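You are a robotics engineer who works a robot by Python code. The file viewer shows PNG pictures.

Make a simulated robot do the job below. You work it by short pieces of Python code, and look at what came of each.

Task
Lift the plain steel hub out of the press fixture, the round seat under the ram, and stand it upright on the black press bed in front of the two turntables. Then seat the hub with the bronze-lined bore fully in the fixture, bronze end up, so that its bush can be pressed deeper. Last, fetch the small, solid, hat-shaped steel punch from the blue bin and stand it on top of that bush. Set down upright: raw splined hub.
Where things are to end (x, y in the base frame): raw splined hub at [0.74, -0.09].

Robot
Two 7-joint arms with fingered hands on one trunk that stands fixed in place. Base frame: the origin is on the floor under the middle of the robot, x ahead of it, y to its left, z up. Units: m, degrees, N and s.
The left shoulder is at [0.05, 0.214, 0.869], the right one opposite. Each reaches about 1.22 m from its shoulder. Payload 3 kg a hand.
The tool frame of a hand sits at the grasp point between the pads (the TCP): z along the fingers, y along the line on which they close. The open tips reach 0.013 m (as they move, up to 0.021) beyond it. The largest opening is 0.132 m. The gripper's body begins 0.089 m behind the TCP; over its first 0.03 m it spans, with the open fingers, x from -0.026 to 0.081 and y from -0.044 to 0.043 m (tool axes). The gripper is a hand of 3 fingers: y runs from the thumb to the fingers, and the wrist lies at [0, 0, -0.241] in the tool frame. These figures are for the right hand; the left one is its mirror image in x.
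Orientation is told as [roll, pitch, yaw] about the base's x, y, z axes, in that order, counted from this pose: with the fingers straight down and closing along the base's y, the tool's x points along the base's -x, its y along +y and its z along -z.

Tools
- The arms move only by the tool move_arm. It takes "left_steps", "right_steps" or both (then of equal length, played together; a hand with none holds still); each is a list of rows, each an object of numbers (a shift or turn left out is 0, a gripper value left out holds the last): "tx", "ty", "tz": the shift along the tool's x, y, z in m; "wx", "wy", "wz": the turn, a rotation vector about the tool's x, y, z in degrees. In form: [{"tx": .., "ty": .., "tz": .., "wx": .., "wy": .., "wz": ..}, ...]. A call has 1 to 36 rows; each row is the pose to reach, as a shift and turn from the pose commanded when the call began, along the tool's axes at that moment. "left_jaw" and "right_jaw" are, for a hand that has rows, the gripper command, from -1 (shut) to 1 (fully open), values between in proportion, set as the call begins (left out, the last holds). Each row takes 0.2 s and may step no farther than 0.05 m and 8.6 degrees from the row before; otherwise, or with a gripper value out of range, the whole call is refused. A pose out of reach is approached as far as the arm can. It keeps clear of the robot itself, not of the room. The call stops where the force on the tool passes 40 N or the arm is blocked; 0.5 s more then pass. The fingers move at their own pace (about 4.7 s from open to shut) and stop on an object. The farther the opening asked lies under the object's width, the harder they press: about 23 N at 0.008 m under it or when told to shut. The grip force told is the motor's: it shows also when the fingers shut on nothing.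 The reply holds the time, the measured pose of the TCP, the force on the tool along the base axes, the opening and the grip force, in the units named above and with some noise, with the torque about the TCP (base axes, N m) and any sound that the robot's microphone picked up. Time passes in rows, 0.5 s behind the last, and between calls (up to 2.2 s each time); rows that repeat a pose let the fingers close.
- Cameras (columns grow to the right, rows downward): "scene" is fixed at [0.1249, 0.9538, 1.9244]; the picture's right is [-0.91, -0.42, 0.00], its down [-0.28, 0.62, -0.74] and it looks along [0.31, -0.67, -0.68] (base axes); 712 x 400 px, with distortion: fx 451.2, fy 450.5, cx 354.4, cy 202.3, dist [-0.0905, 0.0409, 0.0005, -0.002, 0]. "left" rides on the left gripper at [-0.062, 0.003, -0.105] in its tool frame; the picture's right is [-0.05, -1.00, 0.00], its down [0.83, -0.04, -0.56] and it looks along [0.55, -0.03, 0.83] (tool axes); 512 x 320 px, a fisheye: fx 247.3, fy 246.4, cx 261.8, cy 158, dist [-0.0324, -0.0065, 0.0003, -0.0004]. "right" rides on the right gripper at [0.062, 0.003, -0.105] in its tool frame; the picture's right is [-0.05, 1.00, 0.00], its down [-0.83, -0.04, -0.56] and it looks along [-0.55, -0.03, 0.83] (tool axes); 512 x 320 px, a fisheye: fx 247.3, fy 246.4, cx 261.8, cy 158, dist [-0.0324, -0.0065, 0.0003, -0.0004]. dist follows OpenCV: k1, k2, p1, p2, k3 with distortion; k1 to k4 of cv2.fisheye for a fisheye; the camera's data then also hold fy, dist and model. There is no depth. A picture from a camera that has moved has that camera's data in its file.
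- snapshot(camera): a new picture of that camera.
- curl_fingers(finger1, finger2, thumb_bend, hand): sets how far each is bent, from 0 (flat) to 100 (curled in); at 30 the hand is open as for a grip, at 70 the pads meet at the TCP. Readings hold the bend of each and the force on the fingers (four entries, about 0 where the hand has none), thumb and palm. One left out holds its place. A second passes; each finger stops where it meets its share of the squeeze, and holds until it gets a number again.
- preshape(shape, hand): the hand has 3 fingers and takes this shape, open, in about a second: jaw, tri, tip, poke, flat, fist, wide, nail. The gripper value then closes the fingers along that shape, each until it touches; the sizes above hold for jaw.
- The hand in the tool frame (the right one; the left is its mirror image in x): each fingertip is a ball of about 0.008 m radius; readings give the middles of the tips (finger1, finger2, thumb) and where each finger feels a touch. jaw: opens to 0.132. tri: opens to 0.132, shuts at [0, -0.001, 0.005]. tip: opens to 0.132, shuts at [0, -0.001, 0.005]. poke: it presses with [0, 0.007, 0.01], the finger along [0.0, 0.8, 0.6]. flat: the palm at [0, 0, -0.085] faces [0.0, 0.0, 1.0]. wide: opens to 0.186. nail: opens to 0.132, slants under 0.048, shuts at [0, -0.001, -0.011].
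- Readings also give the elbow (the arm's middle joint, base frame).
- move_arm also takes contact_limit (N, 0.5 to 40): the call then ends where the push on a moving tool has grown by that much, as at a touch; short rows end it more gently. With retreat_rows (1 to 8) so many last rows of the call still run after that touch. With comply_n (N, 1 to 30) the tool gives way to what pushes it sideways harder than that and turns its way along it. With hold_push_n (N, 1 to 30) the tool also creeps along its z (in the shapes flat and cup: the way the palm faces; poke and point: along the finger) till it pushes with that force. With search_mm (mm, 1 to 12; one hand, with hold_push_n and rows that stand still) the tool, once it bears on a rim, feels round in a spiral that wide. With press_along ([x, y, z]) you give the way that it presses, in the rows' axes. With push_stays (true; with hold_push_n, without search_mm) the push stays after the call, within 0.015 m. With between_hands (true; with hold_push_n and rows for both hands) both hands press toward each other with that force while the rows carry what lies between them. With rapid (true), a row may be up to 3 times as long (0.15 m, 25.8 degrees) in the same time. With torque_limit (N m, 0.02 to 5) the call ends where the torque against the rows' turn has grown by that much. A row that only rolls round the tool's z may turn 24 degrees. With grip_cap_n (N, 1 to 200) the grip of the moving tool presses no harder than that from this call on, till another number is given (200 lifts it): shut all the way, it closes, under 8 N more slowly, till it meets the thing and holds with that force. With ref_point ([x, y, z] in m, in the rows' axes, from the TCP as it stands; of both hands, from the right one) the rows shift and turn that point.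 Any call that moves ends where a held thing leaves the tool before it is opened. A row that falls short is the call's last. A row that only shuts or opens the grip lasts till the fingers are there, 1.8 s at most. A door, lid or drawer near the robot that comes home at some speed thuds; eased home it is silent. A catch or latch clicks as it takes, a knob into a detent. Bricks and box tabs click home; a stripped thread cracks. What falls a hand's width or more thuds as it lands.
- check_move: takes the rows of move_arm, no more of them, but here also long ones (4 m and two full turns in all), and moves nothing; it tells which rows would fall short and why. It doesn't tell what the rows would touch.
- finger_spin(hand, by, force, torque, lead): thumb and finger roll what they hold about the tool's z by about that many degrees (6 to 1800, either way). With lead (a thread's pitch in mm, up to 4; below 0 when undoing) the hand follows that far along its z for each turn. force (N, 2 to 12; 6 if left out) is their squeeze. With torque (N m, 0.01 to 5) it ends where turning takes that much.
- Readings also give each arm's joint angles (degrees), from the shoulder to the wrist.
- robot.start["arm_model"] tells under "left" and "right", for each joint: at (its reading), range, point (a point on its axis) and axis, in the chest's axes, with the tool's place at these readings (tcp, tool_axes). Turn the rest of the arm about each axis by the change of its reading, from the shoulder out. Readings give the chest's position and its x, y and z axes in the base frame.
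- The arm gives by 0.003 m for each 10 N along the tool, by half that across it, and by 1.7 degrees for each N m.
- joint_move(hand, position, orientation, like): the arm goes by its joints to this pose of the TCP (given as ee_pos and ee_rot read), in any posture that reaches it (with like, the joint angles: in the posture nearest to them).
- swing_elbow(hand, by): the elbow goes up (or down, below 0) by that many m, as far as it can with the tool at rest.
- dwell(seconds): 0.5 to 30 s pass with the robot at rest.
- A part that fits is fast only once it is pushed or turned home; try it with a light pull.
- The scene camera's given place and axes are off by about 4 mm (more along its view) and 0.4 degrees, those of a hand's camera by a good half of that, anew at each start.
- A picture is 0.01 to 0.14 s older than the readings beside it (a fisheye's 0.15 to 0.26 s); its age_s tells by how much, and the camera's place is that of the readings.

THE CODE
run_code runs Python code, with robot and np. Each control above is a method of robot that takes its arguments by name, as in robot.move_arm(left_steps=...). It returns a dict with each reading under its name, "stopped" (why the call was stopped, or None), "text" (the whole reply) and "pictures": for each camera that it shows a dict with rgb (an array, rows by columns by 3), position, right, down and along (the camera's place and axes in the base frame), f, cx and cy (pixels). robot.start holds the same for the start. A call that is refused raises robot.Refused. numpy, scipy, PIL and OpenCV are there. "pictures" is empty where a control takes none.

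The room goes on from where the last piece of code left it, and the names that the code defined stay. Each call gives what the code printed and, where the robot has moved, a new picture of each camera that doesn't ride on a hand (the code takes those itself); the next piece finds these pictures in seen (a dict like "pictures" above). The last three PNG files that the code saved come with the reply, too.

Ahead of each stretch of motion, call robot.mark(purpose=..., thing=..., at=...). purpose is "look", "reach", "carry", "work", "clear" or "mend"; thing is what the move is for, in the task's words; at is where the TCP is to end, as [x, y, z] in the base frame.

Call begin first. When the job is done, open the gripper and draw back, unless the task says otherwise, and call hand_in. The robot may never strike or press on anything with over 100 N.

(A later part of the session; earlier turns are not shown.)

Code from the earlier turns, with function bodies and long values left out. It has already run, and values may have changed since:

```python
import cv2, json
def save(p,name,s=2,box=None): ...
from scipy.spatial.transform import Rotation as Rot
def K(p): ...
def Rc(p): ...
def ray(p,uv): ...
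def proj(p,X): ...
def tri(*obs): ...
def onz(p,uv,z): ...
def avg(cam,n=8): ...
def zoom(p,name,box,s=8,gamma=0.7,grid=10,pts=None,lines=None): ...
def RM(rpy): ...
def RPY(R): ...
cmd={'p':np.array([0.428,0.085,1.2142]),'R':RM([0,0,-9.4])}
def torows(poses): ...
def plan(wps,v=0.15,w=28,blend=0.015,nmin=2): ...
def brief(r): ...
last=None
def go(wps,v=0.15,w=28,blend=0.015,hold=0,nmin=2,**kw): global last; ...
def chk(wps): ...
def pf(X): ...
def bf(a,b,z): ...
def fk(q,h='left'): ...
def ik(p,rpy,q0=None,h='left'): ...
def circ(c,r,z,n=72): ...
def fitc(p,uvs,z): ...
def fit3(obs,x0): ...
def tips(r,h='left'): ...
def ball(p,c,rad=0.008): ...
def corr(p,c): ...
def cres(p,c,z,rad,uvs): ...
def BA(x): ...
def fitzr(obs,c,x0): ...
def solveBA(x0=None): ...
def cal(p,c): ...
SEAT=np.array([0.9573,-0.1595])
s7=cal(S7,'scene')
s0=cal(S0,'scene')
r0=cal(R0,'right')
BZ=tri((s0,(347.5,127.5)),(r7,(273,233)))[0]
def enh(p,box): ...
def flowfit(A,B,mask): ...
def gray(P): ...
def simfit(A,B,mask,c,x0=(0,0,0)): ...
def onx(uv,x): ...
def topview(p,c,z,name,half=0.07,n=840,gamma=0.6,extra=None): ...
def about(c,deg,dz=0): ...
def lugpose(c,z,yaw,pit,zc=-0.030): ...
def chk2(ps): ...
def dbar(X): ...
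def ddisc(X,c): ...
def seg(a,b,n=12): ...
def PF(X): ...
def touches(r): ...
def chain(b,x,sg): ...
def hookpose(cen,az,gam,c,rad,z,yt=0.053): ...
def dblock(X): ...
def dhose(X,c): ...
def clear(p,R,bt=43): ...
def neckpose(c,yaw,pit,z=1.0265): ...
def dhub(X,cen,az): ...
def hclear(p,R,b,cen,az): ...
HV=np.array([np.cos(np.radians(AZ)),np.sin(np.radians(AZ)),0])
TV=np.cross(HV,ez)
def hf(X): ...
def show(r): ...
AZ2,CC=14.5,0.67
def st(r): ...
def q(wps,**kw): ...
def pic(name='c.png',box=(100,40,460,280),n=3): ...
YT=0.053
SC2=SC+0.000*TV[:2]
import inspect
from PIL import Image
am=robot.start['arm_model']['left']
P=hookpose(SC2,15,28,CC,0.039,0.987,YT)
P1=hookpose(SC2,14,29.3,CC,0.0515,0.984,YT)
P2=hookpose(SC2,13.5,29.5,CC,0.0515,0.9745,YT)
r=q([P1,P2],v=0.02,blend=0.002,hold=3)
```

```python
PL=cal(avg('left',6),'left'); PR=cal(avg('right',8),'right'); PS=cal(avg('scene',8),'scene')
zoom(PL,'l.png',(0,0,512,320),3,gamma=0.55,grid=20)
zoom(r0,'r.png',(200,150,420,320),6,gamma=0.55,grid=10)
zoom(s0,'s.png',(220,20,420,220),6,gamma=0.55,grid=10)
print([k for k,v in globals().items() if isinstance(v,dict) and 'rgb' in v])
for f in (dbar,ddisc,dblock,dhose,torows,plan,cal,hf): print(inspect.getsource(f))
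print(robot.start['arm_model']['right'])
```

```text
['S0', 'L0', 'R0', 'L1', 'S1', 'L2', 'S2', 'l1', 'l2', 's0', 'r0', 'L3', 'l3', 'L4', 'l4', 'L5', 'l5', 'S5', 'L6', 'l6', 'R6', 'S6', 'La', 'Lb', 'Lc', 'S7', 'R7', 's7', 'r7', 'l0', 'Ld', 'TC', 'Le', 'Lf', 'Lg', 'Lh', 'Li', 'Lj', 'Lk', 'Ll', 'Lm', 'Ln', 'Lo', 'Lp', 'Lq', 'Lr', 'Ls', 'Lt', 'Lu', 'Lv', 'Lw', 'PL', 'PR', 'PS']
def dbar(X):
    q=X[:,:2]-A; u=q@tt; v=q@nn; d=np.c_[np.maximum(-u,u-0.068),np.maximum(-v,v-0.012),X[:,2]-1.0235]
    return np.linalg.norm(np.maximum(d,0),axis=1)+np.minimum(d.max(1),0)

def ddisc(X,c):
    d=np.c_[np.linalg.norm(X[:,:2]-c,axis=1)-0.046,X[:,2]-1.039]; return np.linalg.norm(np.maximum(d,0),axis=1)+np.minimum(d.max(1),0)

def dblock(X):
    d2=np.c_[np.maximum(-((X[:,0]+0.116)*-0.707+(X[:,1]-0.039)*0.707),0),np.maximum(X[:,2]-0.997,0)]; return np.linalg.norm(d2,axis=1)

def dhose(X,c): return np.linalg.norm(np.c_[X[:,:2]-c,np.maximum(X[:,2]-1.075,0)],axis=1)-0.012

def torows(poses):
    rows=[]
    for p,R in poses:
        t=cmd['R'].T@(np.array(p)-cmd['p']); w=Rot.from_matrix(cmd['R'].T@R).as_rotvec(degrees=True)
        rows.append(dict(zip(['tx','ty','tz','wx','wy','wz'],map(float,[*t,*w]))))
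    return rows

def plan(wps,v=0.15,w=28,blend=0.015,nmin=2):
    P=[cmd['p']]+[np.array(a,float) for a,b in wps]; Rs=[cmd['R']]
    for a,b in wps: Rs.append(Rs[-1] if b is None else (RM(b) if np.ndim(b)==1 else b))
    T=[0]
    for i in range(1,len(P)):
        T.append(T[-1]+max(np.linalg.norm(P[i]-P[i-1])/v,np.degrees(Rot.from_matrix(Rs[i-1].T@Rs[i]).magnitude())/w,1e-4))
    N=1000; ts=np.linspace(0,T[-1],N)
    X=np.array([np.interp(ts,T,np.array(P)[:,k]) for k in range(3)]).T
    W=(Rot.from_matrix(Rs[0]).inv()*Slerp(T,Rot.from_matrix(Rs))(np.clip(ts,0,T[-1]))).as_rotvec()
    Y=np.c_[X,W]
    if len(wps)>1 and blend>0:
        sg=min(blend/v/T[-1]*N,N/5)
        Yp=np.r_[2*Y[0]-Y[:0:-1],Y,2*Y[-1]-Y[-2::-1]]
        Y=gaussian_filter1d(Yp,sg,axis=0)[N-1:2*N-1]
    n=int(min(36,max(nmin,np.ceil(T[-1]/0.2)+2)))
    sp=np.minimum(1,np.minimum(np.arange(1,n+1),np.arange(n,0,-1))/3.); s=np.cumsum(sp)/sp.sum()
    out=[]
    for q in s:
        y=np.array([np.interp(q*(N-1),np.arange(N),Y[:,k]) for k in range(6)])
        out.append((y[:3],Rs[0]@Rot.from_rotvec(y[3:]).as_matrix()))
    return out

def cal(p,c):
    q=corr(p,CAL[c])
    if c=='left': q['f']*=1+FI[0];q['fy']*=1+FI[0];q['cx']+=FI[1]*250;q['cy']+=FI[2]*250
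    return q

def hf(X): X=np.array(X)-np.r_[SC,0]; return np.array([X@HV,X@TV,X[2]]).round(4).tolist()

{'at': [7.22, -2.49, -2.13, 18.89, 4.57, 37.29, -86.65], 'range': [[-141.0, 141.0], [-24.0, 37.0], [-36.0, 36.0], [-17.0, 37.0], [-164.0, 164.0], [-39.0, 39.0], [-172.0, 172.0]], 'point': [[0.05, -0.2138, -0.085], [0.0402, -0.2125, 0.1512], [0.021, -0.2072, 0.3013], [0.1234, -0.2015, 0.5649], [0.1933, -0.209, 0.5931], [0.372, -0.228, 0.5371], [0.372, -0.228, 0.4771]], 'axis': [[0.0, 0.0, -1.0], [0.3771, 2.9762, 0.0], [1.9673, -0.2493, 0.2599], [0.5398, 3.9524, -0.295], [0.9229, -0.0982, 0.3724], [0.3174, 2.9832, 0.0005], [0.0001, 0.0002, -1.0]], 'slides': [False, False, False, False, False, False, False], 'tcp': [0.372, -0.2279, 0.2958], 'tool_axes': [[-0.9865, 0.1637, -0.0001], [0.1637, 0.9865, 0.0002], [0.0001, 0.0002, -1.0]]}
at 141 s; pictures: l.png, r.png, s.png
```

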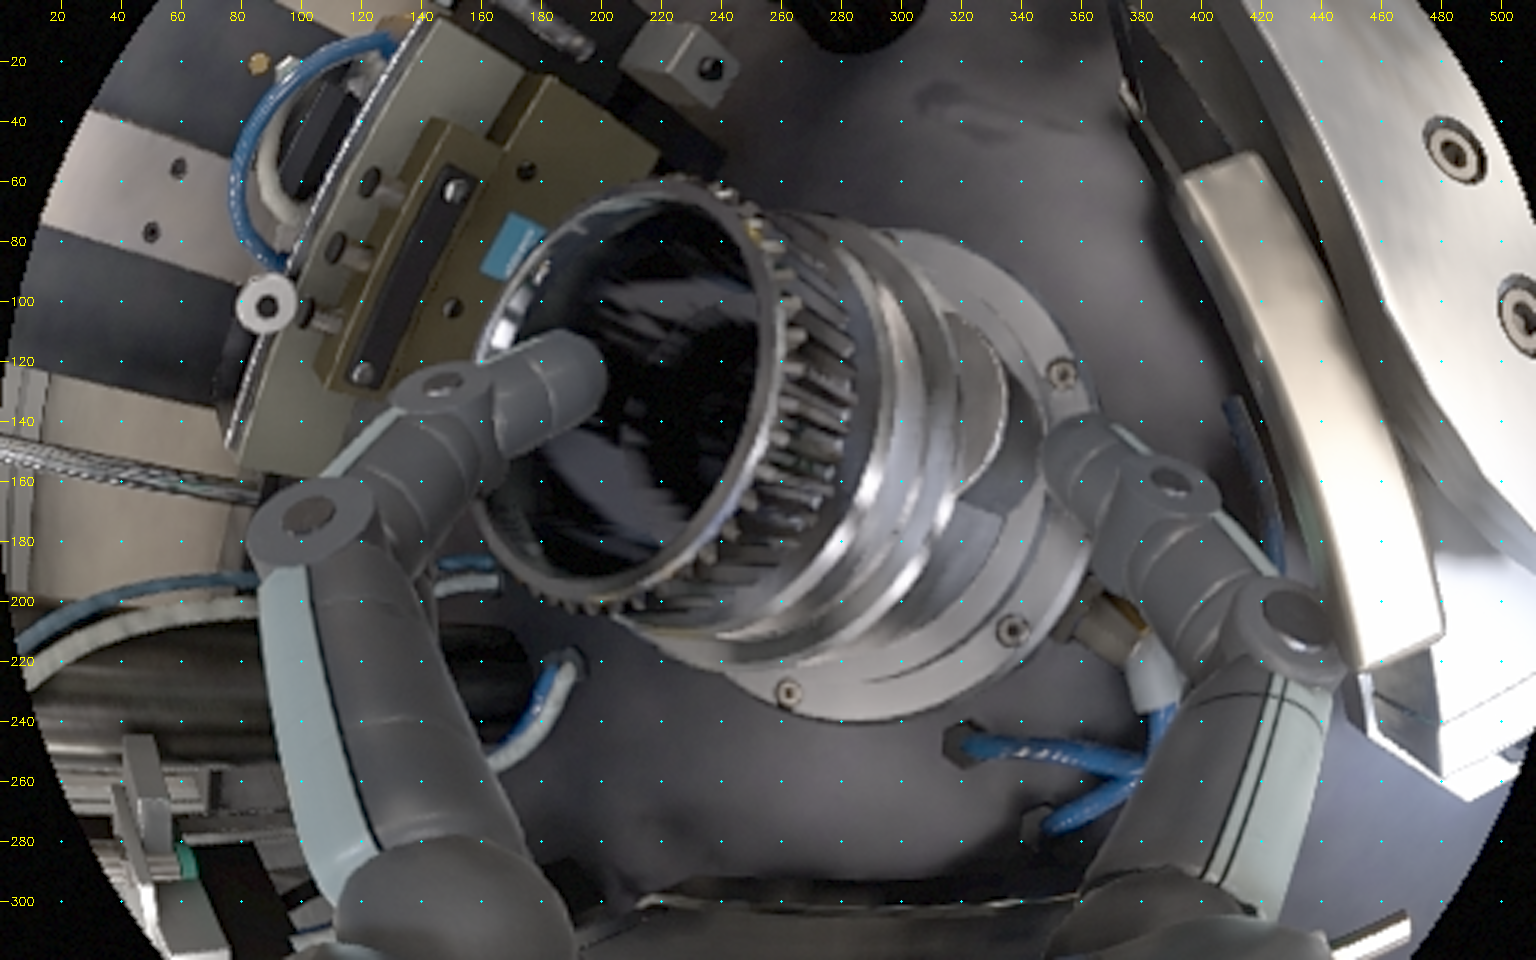

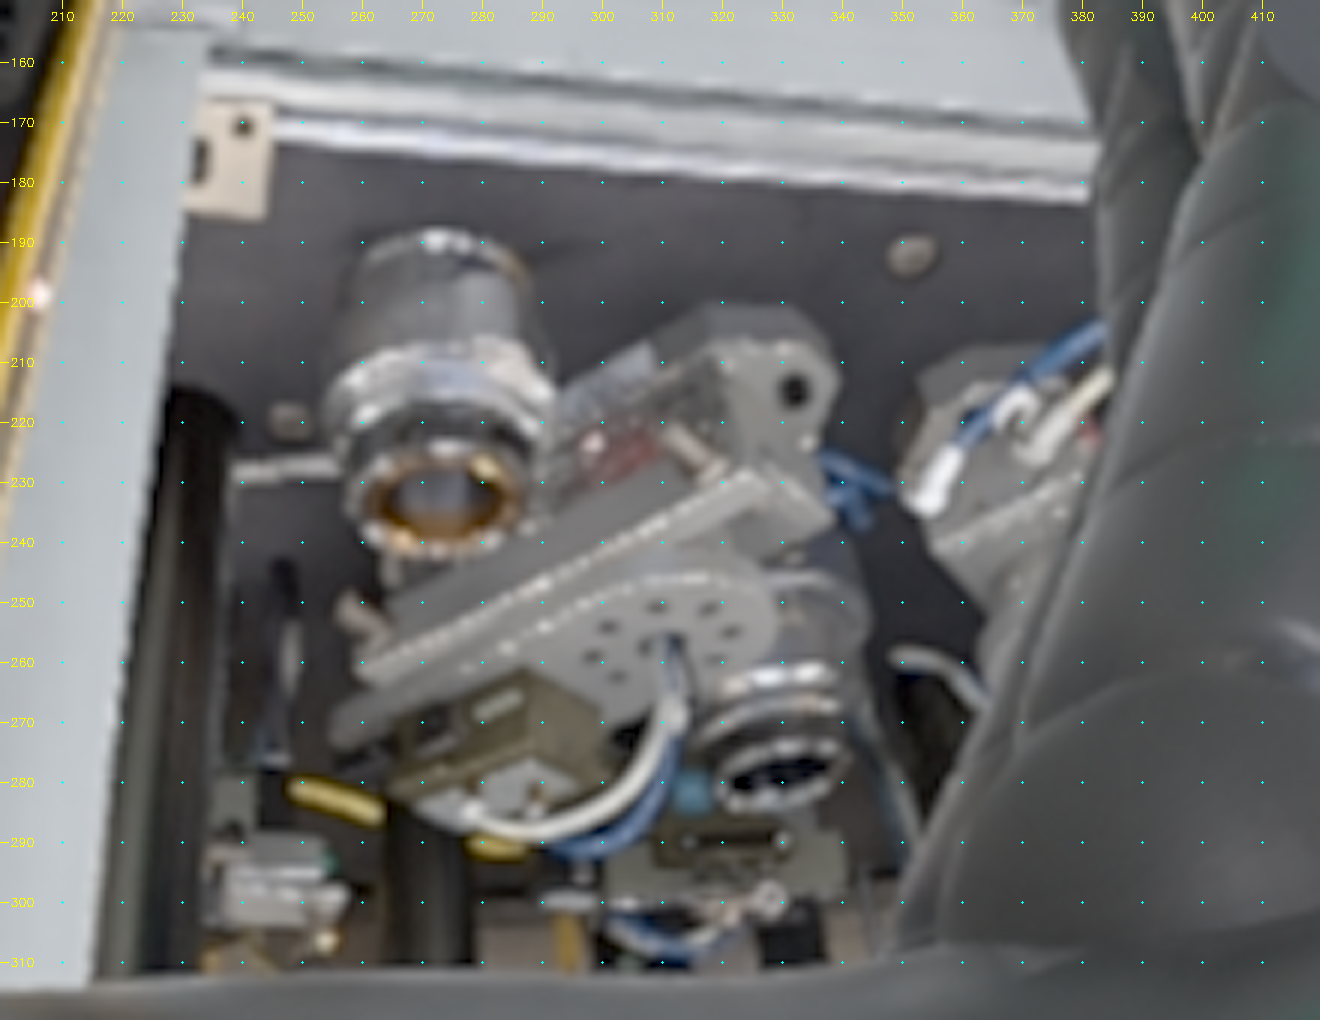

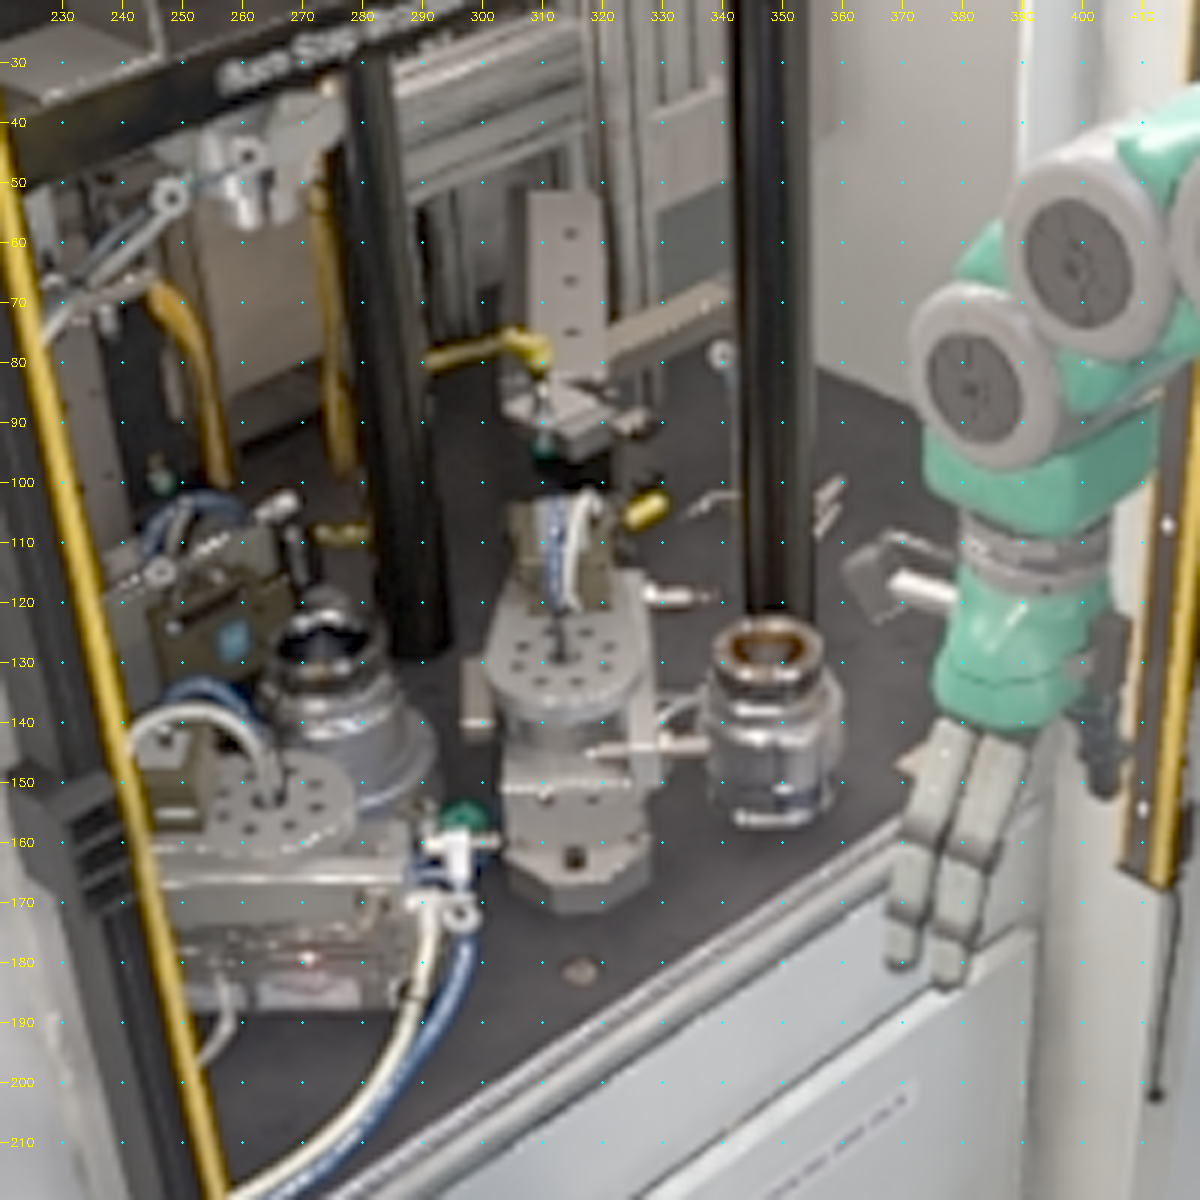

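```python
cmdR={'p':np.array(last['right_ee_pos'],float),'R':RM(last['right_ee_rot'])}
def rowsR(poses):
    rows=[]
    for p_,R_ in poses:
        t_=cmdR['R'].T@(np.array(p_)-cmdR['p']); w_=Rot.from_matrix(cmdR['R'].T@R_).as_rotvec(degrees=True)
        rows.append(dict(zip(['tx','ty','tz','wx','wy','wz'],map(float,[*t_,*w_]))))
    return rows
def chkR(ps): return robot.check_move(right_steps=rowsR(ps))['text'].split('\n')[0]
MX=np.diag([-1.,1,1])
for az in (-45,-60,-75,-90):
  for gam in (10,30):
    for c_ in (-0.55,-0.7,-0.8):
        P=hookpose(SC2,az,gam,c_,0.054,0.975,0.056); zt=P[1][:,2]
        print(az,gam,c_,'head',np.degrees(np.arctan2(zt[1],zt[0])).round(),'pit',np.degrees(np.arccos(-zt[2])).round(),clear(P[0],P[1]@MX,41),chkR([P])[:150])
```

```text
-45 10 -0.55 head 30.0 pit 35.0 [[19, 27, 47, 43, 81], [17, 12, 81, 91, 109], [39, 28, 108, 116, 130], [85, 85, 90, 121, 105]] every row is in reach
-45 10 -0.7 head 35.0 pit 45.0 [[5, 9, 47, 45, 81], [3, -4, 91, 90, 123], [23, 8, 119, 113, 146], [68, 67, 99, 123, 117]] every row is in reach
-45 10 -0.8 head 38.0 pit 54.0 [[-6, -2, 47, 46, 81], [-8, -17, 100, 90, 133], [12, -8, 128, 110, 159], [55, 52, 106, 124, 127]] every row is in reach
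-45 30 -0.55 head 8.0 pit 44.0 [[12, 25, 42, 31, 76], [15, 10, 60, 69, 89], [43, 28, 86, 91, 104], [81, 82, 65, 100, 68]] every row is in reach
-45 30 -0.7 head 18.0 pit 52.0 [[0, 6, 46, 35, 80], [3, -8, 74, 69, 106], [30, 13, 100, 88, 124], [68, 63, 74, 101, 83]] every row is in reach
-45 30 -0.8 head 24.0 pit 59.0 [[-11, -6, 47, 38, 81], [-4, -17, 85, 70, 119], [21, -1, 111, 87, 140], [57, 49, 82, 101, 97]] every row is in reach
-60 10 -0.55 head 15.0 pit 35.0 [[30, 38, 36, 35, 70], [20, 21, 65, 75, 93], [39, 27, 92, 101, 111], [87, 89, 87, 119, 102]] every row is in reach
-60 10 -0.7 head 20.0 pit 45.0 [[14, 19, 38, 35, 72], [3, 0, 72, 70, 104], [22, 6, 99, 92, 125], [70, 68, 91, 117, 107]] every row is in reach
-60 10 -0.8 head 23.0 pit 54.0 [[0, 7, 39, 35, 73], [-9, -12, 79, 67, 112], [10, -9, 106, 85, 136], [56, 52, 94, 114, 114]] every row is in reach
-60 30 -0.55 head -7.0 pit 44.0 [[31, 47, 24, 20, 58], [20, 29, 40, 55, 66], [43, 34, 65, 80, 78], [91, 95, 60, 98, 59]] every row is in reach
-60 30 -0.7 head 3.0 pit 52.0 [[14, 28, 31, 22, 65], [3, 9, 50, 51, 81], [28, 13, 75, 71, 98], [75, 75, 63, 97, 67]] every row is in reach
-60 30 -0.8 head 9.0 pit 59.0 [[0, 15, 35, 24, 69], [-7, -6, 60, 51, 93], [17, -1, 85, 64, 113], [62, 59, 67, 93, 78]] every row is in reach
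-75 10 -0.55 head 0.0 pit 35.0 [[43, 53, 24, 30, 58], [28, 27, 52, 63, 78], [40, 29, 74, 89, 91], [91, 92, 86, 118, 99]] right hand would fall short: row 1 (row 1: the arm would meet the other arm; short by 0.008 m and 2.0 degrees; no clear posture reaches the last pose 
-75 10 -0.7 head 5.0 pit 45.0 [[25, 37, 26, 27, 60], [9, 7, 54, 53, 84], [22, 7, 77, 74, 101], [73, 72, 83, 112, 99]] every row is in reach
-75 10 -0.8 head 8.0 pit 54.0 [[10, 26, 28, 25, 62], [-6, -9, 57, 46, 90], [8, -9, 81, 62, 111], [59, 55, 82, 106, 101]] every row is in reach
-75 30 -0.55 head -22.0 pit 44.0 [[52, 70, 10, 15, 44], [36, 43, 24, 47, 42], [49, 48, 47, 73, 53], [103, 109, 58, 98, 56]] right hand would fall short: row 1 (row 1: the arm would meet the other arm; short by 0.03 m and 7.0 degrees; no clear posture reaches the last pose f
-75 30 -0.7 head -12.0 pit 52.0 [[35, 54, 14, 14, 48], [17, 24, 27, 38, 57], [30, 23, 51, 60, 69], [85, 89, 56, 94, 55]] right hand would fall short: row 1 (row 1: the arm would meet the other arm; short by 0.004 m and 1.0 degrees; another posture of the arm reaches the 
-75 30 -0.8 head -6.0 pit 59.0 [[20, 42, 18, 14, 52], [2, 8, 34, 33, 67], [15, 4, 57, 49, 83], [70, 73, 55, 89, 60]] every row is in reach
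-90 10 -0.55 head -15.0 pit 35.0 [[58, 71, 19, 28, 53], [31, 26, 36, 55, 63], [43, 38, 57, 79, 70], [94, 97, 85, 117, 99]] right hand would fall short: row 1 (row 1: the arm would meet the other arm; short by 0.011 m and 3.0 degrees; no clear posture reaches the last pose 
-90 10 -0.7 head -10.0 pit 45.0 [[40, 58, 17, 23, 51], [13, 7, 38, 42, 65], [22, 15, 53, 61, 75], [78, 77, 77, 108, 91]] every row is in reach
-90 10 -0.8 head -7.0 pit 54.0 [[27, 50, 17, 20, 51], [-1, -7, 36, 31, 69], [6, -2, 54, 45, 82], [63, 62, 72, 99, 88]] every row is in reach
-90 30 -0.55 head -37.0 pit 44.0 [[74, 94, 3, 14, 37], [52, 54, 11, 44, 20], [61, 67, 33, 71, 28], [115, 122, 61, 99, 61]] right hand would fall short: row 1 (row 1: the arm would meet the other arm; short by 0.106 m and 27.0 degrees; no clear posture reaches the last pose
-90 30 -0.7 head -27.0 pit 52.0 [[58, 79, 5, 11, 39], [32, 35, 12, 32, 30], [40, 44, 28, 55, 39], [97, 104, 53, 93, 50]] right hand would fall short: row 1 (row 1: the arm would meet the other arm; short by 0.08 m and 20.0 degrees; no clear posture reaches the last pose 
-90 30 -0.8 head -21.0 pit 59.0 [[45, 69, 7, 10, 41], [17, 19, 11, 22, 41], [25, 26, 29, 41, 51], [82, 89, 47, 86, 46]] right hand would fall short: row 1 (row 1: the arm would meet the other arm; short by 0.018 m and 5.0 degrees; no clear posture reaches the last pose
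at 141 s; pictures: scene
```

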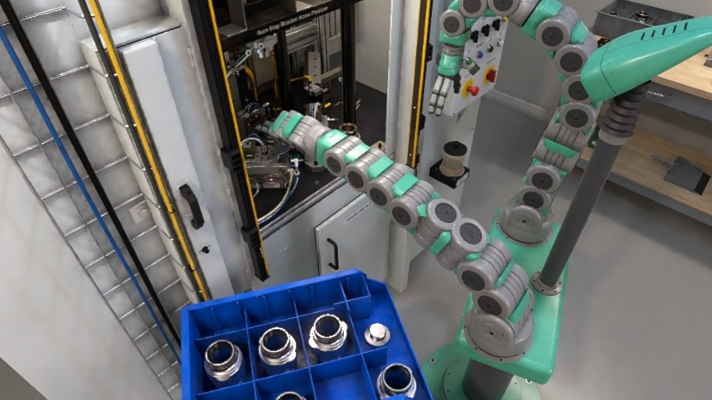

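```python
p0,R0_=cmd['p'].copy(),cmd['R'].copy()
w1=p0+np.array([0,0,0.022])-0.003*HV-0.004*TV
w2=w1+np.array([-0.02,0.02,0.09])
w3=np.array([0.72,0.0,1.20]); w4=np.array([0.50,0.16,1.23])
for w_ in (p0,(p0+w1)/2,w1,(w1+w2)/2,w2): print(w_.round(3),clear(w_,R0_,44))
Rb=hookpose(BZ,-35,35,0.6,0.05,0.955)[1]; print(RPY(Rb),RPY(R0_))
R4=RM([10,-10,-100])
chk2([(w1,R0_),(w2,R0_),(w3,RM([28,-26,-100])),(w4,R4)])
```

```text
[ 0.944 -0.159  1.004] [[0, 21, 38, 36, 71], [27, 38, 17, 32, 22], [55, 65, 17, 56, 13], [61, 53, 83, 103, 96]]
[ 0.942 -0.157  1.015] [[0, 21, 40, 40, 70], [37, 44, 22, 42, 27], [64, 72, 27, 67, 18], [72, 63, 89, 112, 98]]
[ 0.94  -0.155  1.026] [[0, 21, 45, 44, 69], [48, 51, 28, 52, 33], [74, 79, 38, 78, 23], [83, 73, 96, 121, 100]]
[ 0.93  -0.145  1.072] [[21, 27, 63, 69, 73], [89, 88, 61, 97, 52], [117, 116, 82, 123, 52], [127, 116, 129, 159, 118]]
[ 0.92  -0.135  1.116] [[57, 52, 84, 100, 92], [133, 130, 103, 142, 82], [161, 157, 126, 168, 91], [172, 161, 167, 200, 146]]
[  41.19434254  -29.43864278 -148.27652065] [  39.5  -34.9 -102. ]
every row is in reach
at 141 s; pictures: scene
```

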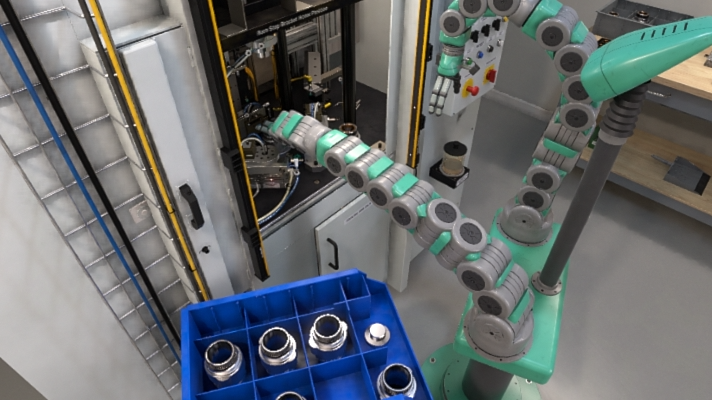

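```python
w1=p0+np.array([0,0,0.018])-0.012*TV+0.001*HV
w2=w1+np.array([-0.02,0.022,0.095])
for w_ in (p0,(p0+w1)/2,w1,w1*.75+w2*.25,(w1+w2)/2,w2): print(w_.round(3),clear(w_,R0_,44))
robot.mark(purpose='clear',thing='raw splined hub',at=[float(x) for x in w4])
r=go([(w1,R0_),(w2,R0_),(w3,RM([28,-26,-100])),(w4,R4)],v=0.16,blend=0.008)
print(r['left_joint angles'])
```

```text
[ 0.944 -0.159  1.004] [[0, 21, 38, 36, 71], [27, 38, 17, 32, 22], [55, 65, 17, 56, 13], [61, 53, 83, 103, 96]]
[ 0.943 -0.153  1.014] [[2, 25, 35, 36, 66], [38, 47, 18, 39, 23], [66, 74, 24, 65, 13], [71, 63, 84, 108, 93]]
[ 0.943 -0.147  1.022] [[5, 30, 35, 36, 60], [49, 56, 19, 48, 23], [76, 84, 32, 74, 13], [80, 73, 87, 114, 91]]
[ 0.938 -0.141  1.046] [[12, 31, 44, 47, 59], [71, 73, 35, 71, 33], [98, 102, 56, 97, 27], [103, 95, 104, 134, 98]]
[ 0.933 -0.136  1.07 ] [[25, 35, 54, 63, 64], [93, 93, 57, 95, 44], [120, 121, 79, 121, 46], [126, 118, 123, 155, 109]]
[ 0.923 -0.125  1.118] [[61, 59, 77, 97, 83], [139, 137, 102, 143, 77], [167, 164, 127, 169, 89], [174, 164, 165, 200, 140]]
stopped: stopped in row 3 (left hand): the held thing left the tool; the commanded pose is now the measured one t 141.8
   left_ee_pos [0.9376, -0.1357, 1.0562]
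   left_ee_rot [39.3, -35.2, -101.7]
   left_force [-0.7, -1.2, -0.3]
   left_wrist_torque [0.03, 0.04, 0.03]
   left_opening 0.0907
   left_grasp_force 0.1
   left_shape fingers
   left_bend [44.0, 27.0, 41.0]
   left_finger forces [0.1, 0.0, 0.0, 0.0, 0.0, 0.0]
   left_fingertips [[-0.0122, 0.0497, 0.0057], [0.012, 0.0771, 0.0043], [0.0002, -0.0537, 0.0044]]
   left_joint angles [-12.9, 22.3, -0.1, 3.7, 30.8, 19.0, 7.1]
   left_elbow [0.5451, 0.1015, 1.2295]
   cmd [ 0.9376 -0.1357  1.0562] [  39.3  -35.2 -101.7]
[-12.9, 22.3, -0.1, 3.7, 30.8, 19.0, 7.1]
at 142 s; pictures: scene
```

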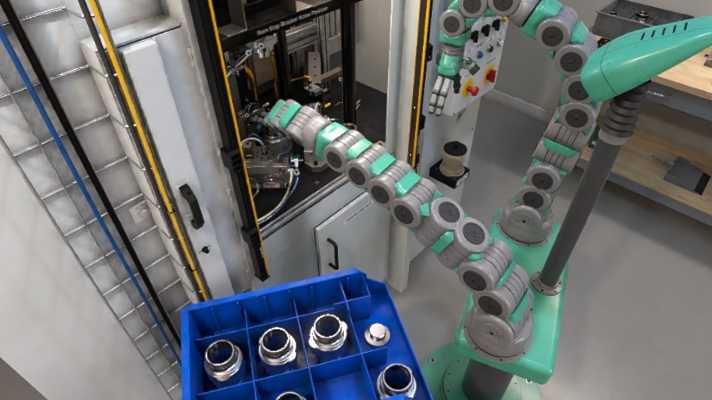

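```python
PL1=cal(avg('left',5),'left')
r=go([(w2,R0_),(w3,RM([28,-26,-100])),(w4,R4)],v=0.2,blend=0.02,left_jaw=1.0)
PL2=cal(avg('left',6),'left'); PS=cal(avg('scene',10),'scene'); PR=cal(avg('right',8),'right')
zoom(PL1,'l1.png',(0,0,512,320),3,gamma=0.55,grid=20)
zoom(PL2,'l2.png',(0,0,512,320),3,gamma=0.55,grid=20)
zoom(PS,'s.png',(220,20,420,220),6,gamma=0.55,grid=10)
```

```text
stopped: None t 145.7
   left_ee_pos [0.4989, 0.16, 1.2284]
   left_ee_rot [10.3, -10.0, -100.0]
   left_force [0.5, -0.2, -0.1]
   left_wrist_torque [0.0, 0.0, 0.01]
   left_opening 0.1316
   left_grasp_force 0.0
   left_shape jaw
   left_bend [30.0, 30.0, 30.0]
   left_finger forces [0.0, 0.0, 0.0, 0.0, 0.0, 0.0]
   left_fingertips [[-0.0116, 0.0744, 0.005], [0.0113, 0.0738, 0.005], [0.0002, -0.0745, 0.0045]]
   left_joint angles [2.2, 1.1, 0.0, 17.8, 11.8, 32.3, -9.0]
   left_elbow [0.2052, 0.2202, 1.5014]
   cmd [0.5  0.16 1.23] [  10.  -10. -100.]
at 146 s; pictures: scene, l1.png, l2.png, s.png
```

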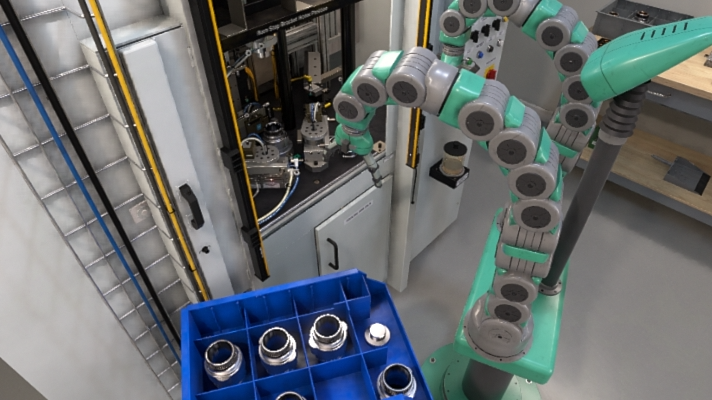

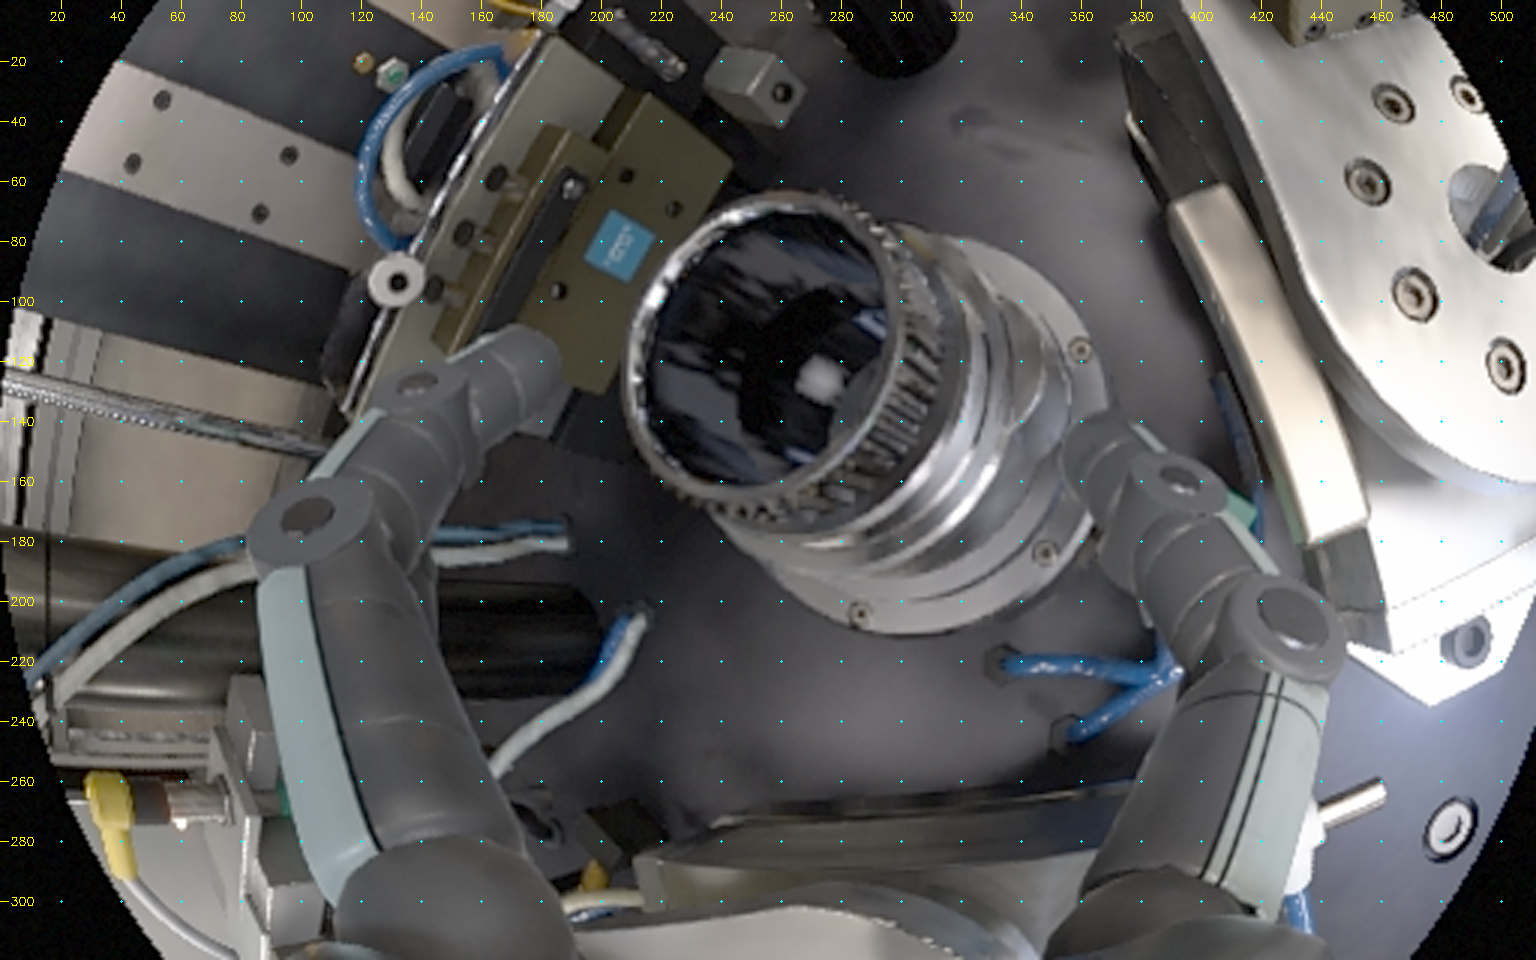

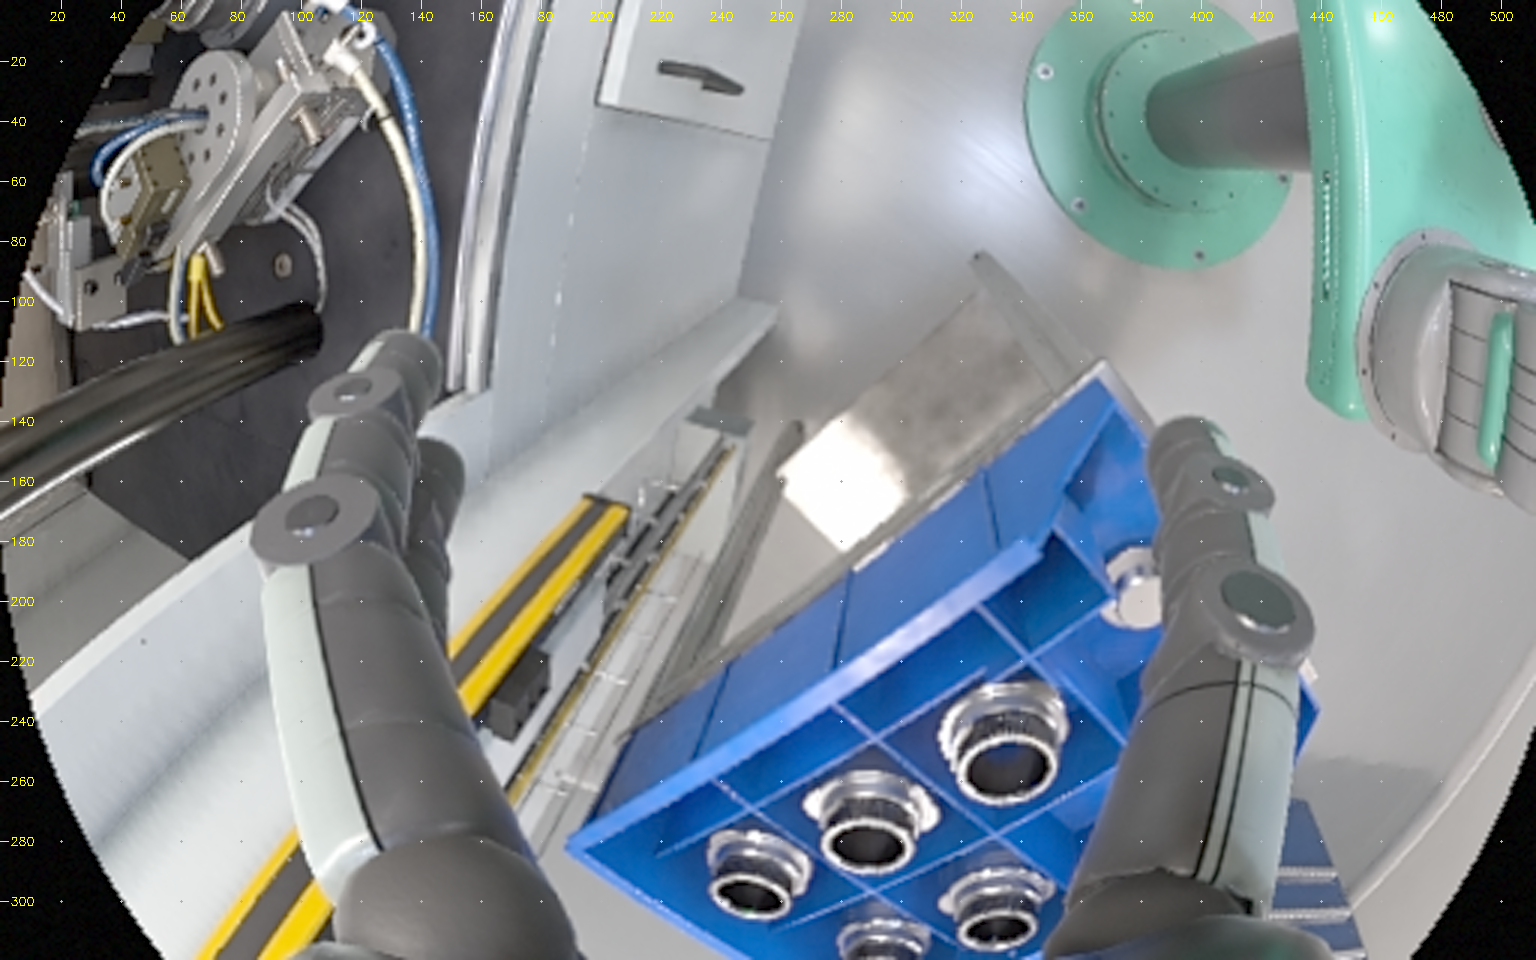

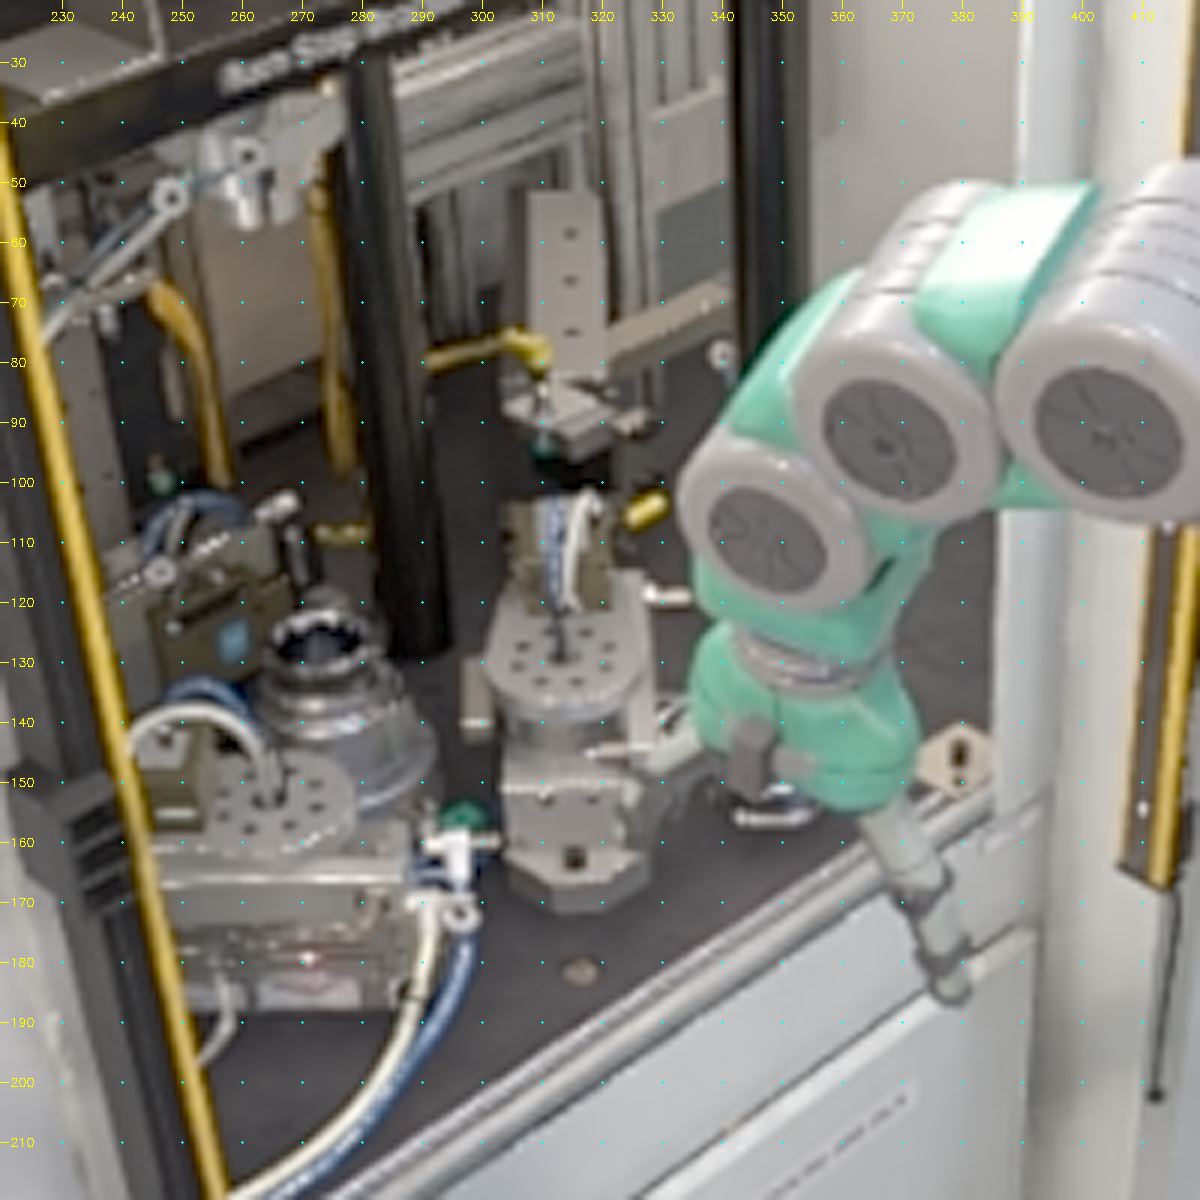

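```python
def crop(p,box,s=10,gamma=0.55):
    im=np.asarray(p['rgb']).astype(np.float32)[box[1]:box[3],box[0]:box[2]]
    im=cv2.resize(im,None,fx=s,fy=s,interpolation=cv2.INTER_CUBIC); return (255*(np.clip(im,0,255)/255)**gamma).astype(np.uint8)
bx=(250,110,300,160)
im=np.ascontiguousarray(np.hstack([crop(p_,bx) for p_ in (s0,s7,PS)]))
for y in range(0,500,50): cv2.line(im,(0,y),(1500,y),(0,255,255),1)
Image.fromarray(im).save('cmp.png')
def ring(c,z,rad,n=90):
    a_=np.linspace(0,2*np.pi,n); return np.c_[c[0]+rad*np.cos(a_),c[1]+rad*np.sin(a_),np.full(n,z)]
pts=np.vstack([proj(PL1,ring(SEAT,1.041,0.0274)),proj(PL1,ring(SEAT,0.963,0.0585)),proj(PL1,ring(SEAT,1.006,0.0425))])
zoom(PL1,'l1.png',(180,40,420,230),5,gamma=0.55,grid=20,pts=pts)
topview(PL1,SEAT,1.006,'t.png',extra=[0.0425,0.05])
```

```text
at 146 s; pictures: cmp.png, l1.png, t.png
```

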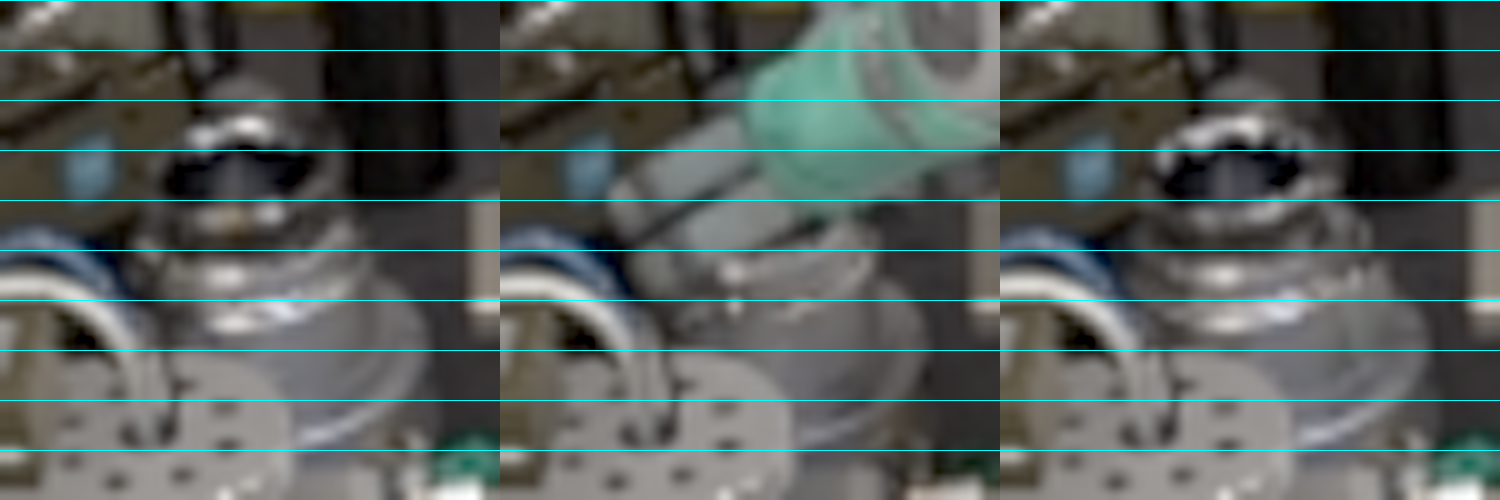

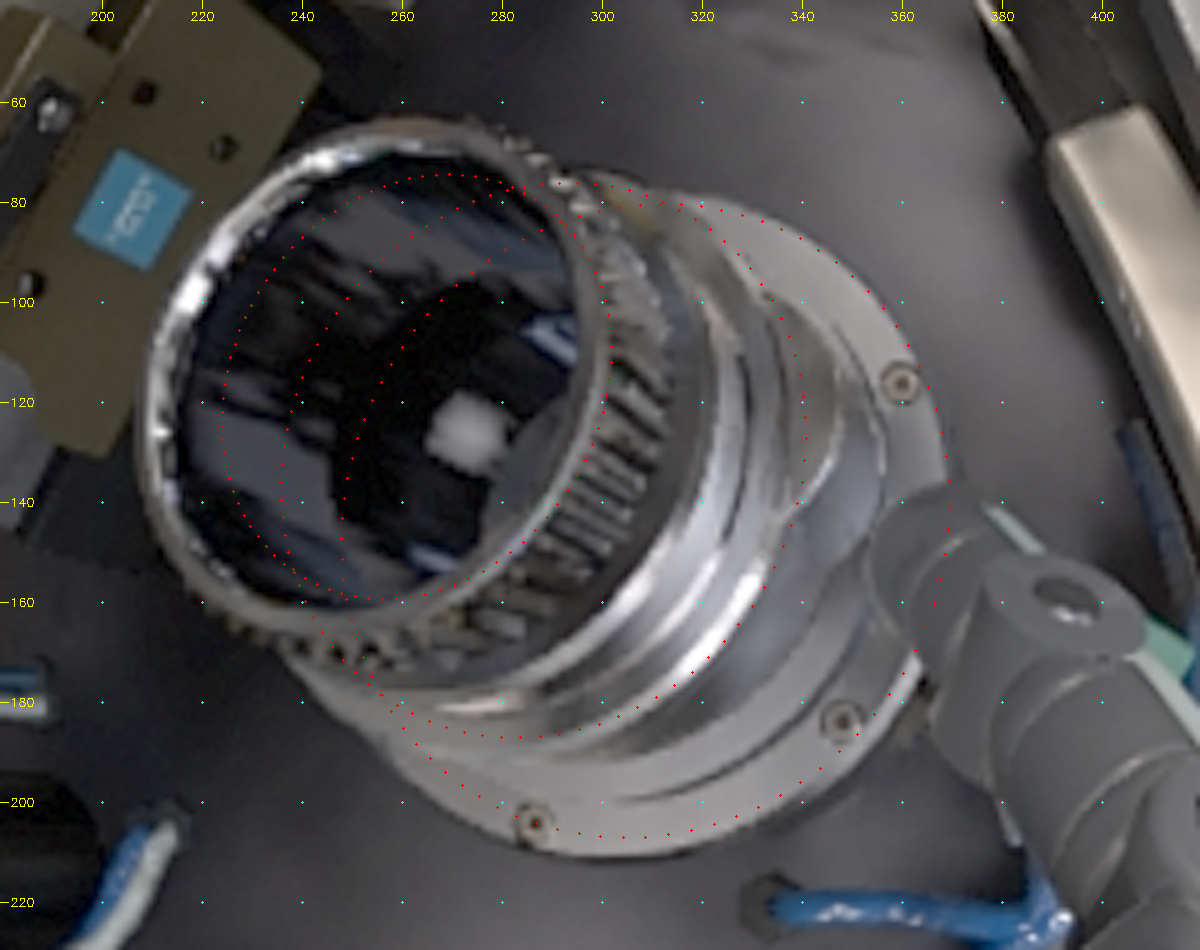

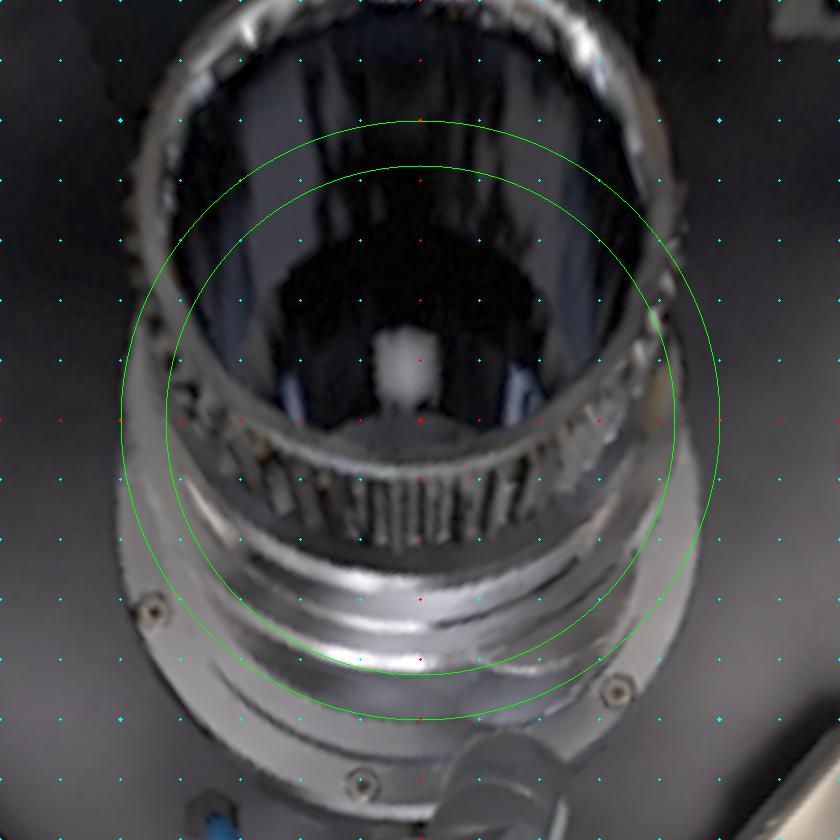

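```python
from scipy.optimize import least_squares
def fk(th,Ls,order,side=1):
    p_=np.array([0.05,0.2137*side,0.868]); R_=Rot.from_euler('z',side*th[0],degrees=True).as_matrix(); pts=[]
    for g,l in zip(order,Ls):
        p_=p_+R_[:,2]*l; pts.append(p_.copy())
        ax={2:[0,1,0],3:[-side,0,0],4:[0,1,0],5:[0,0,-side],6:[0,1,0],7:[0,0,-side]}[g]
        R_=R_@Rot.from_rotvec(np.radians(th[g-1])*np.array(ax,float)).as_matrix()
    return np.array(pts),p_+R_[:,2]*Ls[-1],R_
samples=[([-15.4,31.3,1.1,-9.4,26.3,26.7,20.9],[0.9511,-0.158,1.0116],[0.5827,0.0809,1.0954],1),([-12.9,22.3,-0.1,3.7,30.8,19.0,7.1],[0.9376,-0.1357,1.0562],[0.5451,0.1015,1.2295],1),([2.2,1.1,0,17.8,11.8,32.3,-9],[0.4989,0.16,1.2284],[0.2052,0.2202,1.5014],1),([7.0,-2.5,-2.0,18.9,4.4,37.3,-86.5],[0.3716,-0.2281,1.2496],[0.1221,-0.2005,1.5197],-1)]
best=[]
for head in ([2,2,3,2,3],[2,3,2,3,2],[2,2,3,3,2],[2,3,2,2,3]):
  order=head+[4,4,4,4,5,6,6,6,7]
  for ei in (5,6,7):
    def res(Ls):
        o=[]
        for th,tcp,el,sd in samples:
            pts,t_,_=fk(th,Ls,order,sd); o+=list(t_-tcp)+list(pts[ei]-el)
        for nm,sd in (('left',1),('right',-1)):
            m=robot.start['arm_model'][nm]; pts,t_,_=fk(m['at'],Ls,order,sd); off=np.array([0,0,0.953]); o+=list(t_-off-m['tcp'])
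            for g in (2,3,4,6,7): o+=list(pts[np.array(order)==g].mean(0)-off-m['point'][g-1]) if g!=6 else []
        return np.r_[o,0.02*(Ls[:-1]-0.075)]
    f_=least_squares(res,np.r_[np.full(14,0.075),0.18]); best.append((f_.cost,order,ei,f_.x))
best.sort(key=lambda x:x[0])
for b_ in best[:3]: print(b_[0],b_[1],b_[2],b_[3].round(3))
```

```text
0.004959393262364024 [2, 2, 3, 3, 2, 4, 4, 4, 4, 5, 6, 6, 6, 7] 6 [ 0.437 -0.812  0.639  0.249  0.056 -0.337  0.452  0.355 -0.513  0.16   0.16  -0.11   0.419 -0.099  0.178]
0.004962968252895771 [2, 2, 3, 2, 3, 4, 4, 4, 4, 5, 6, 6, 6, 7] 6 [ 0.44  -0.822  0.677  0.278 -0.092 -0.251  0.452  0.357 -0.517  0.162  0.162 -0.111  0.418 -0.098  0.178]
0.0051389104116445795 [2, 3, 2, 2, 3, 4, 4, 4, 4, 5, 6, 6, 6, 7] 6 [ 0.437 -0.292 -0.525  0.95   0.06  -0.4    0.452  0.358 -0.518  0.164  0.164 -0.124  0.433 -0.105  0.178]
at 146 s; pictures: none, as the robot has not moved
```

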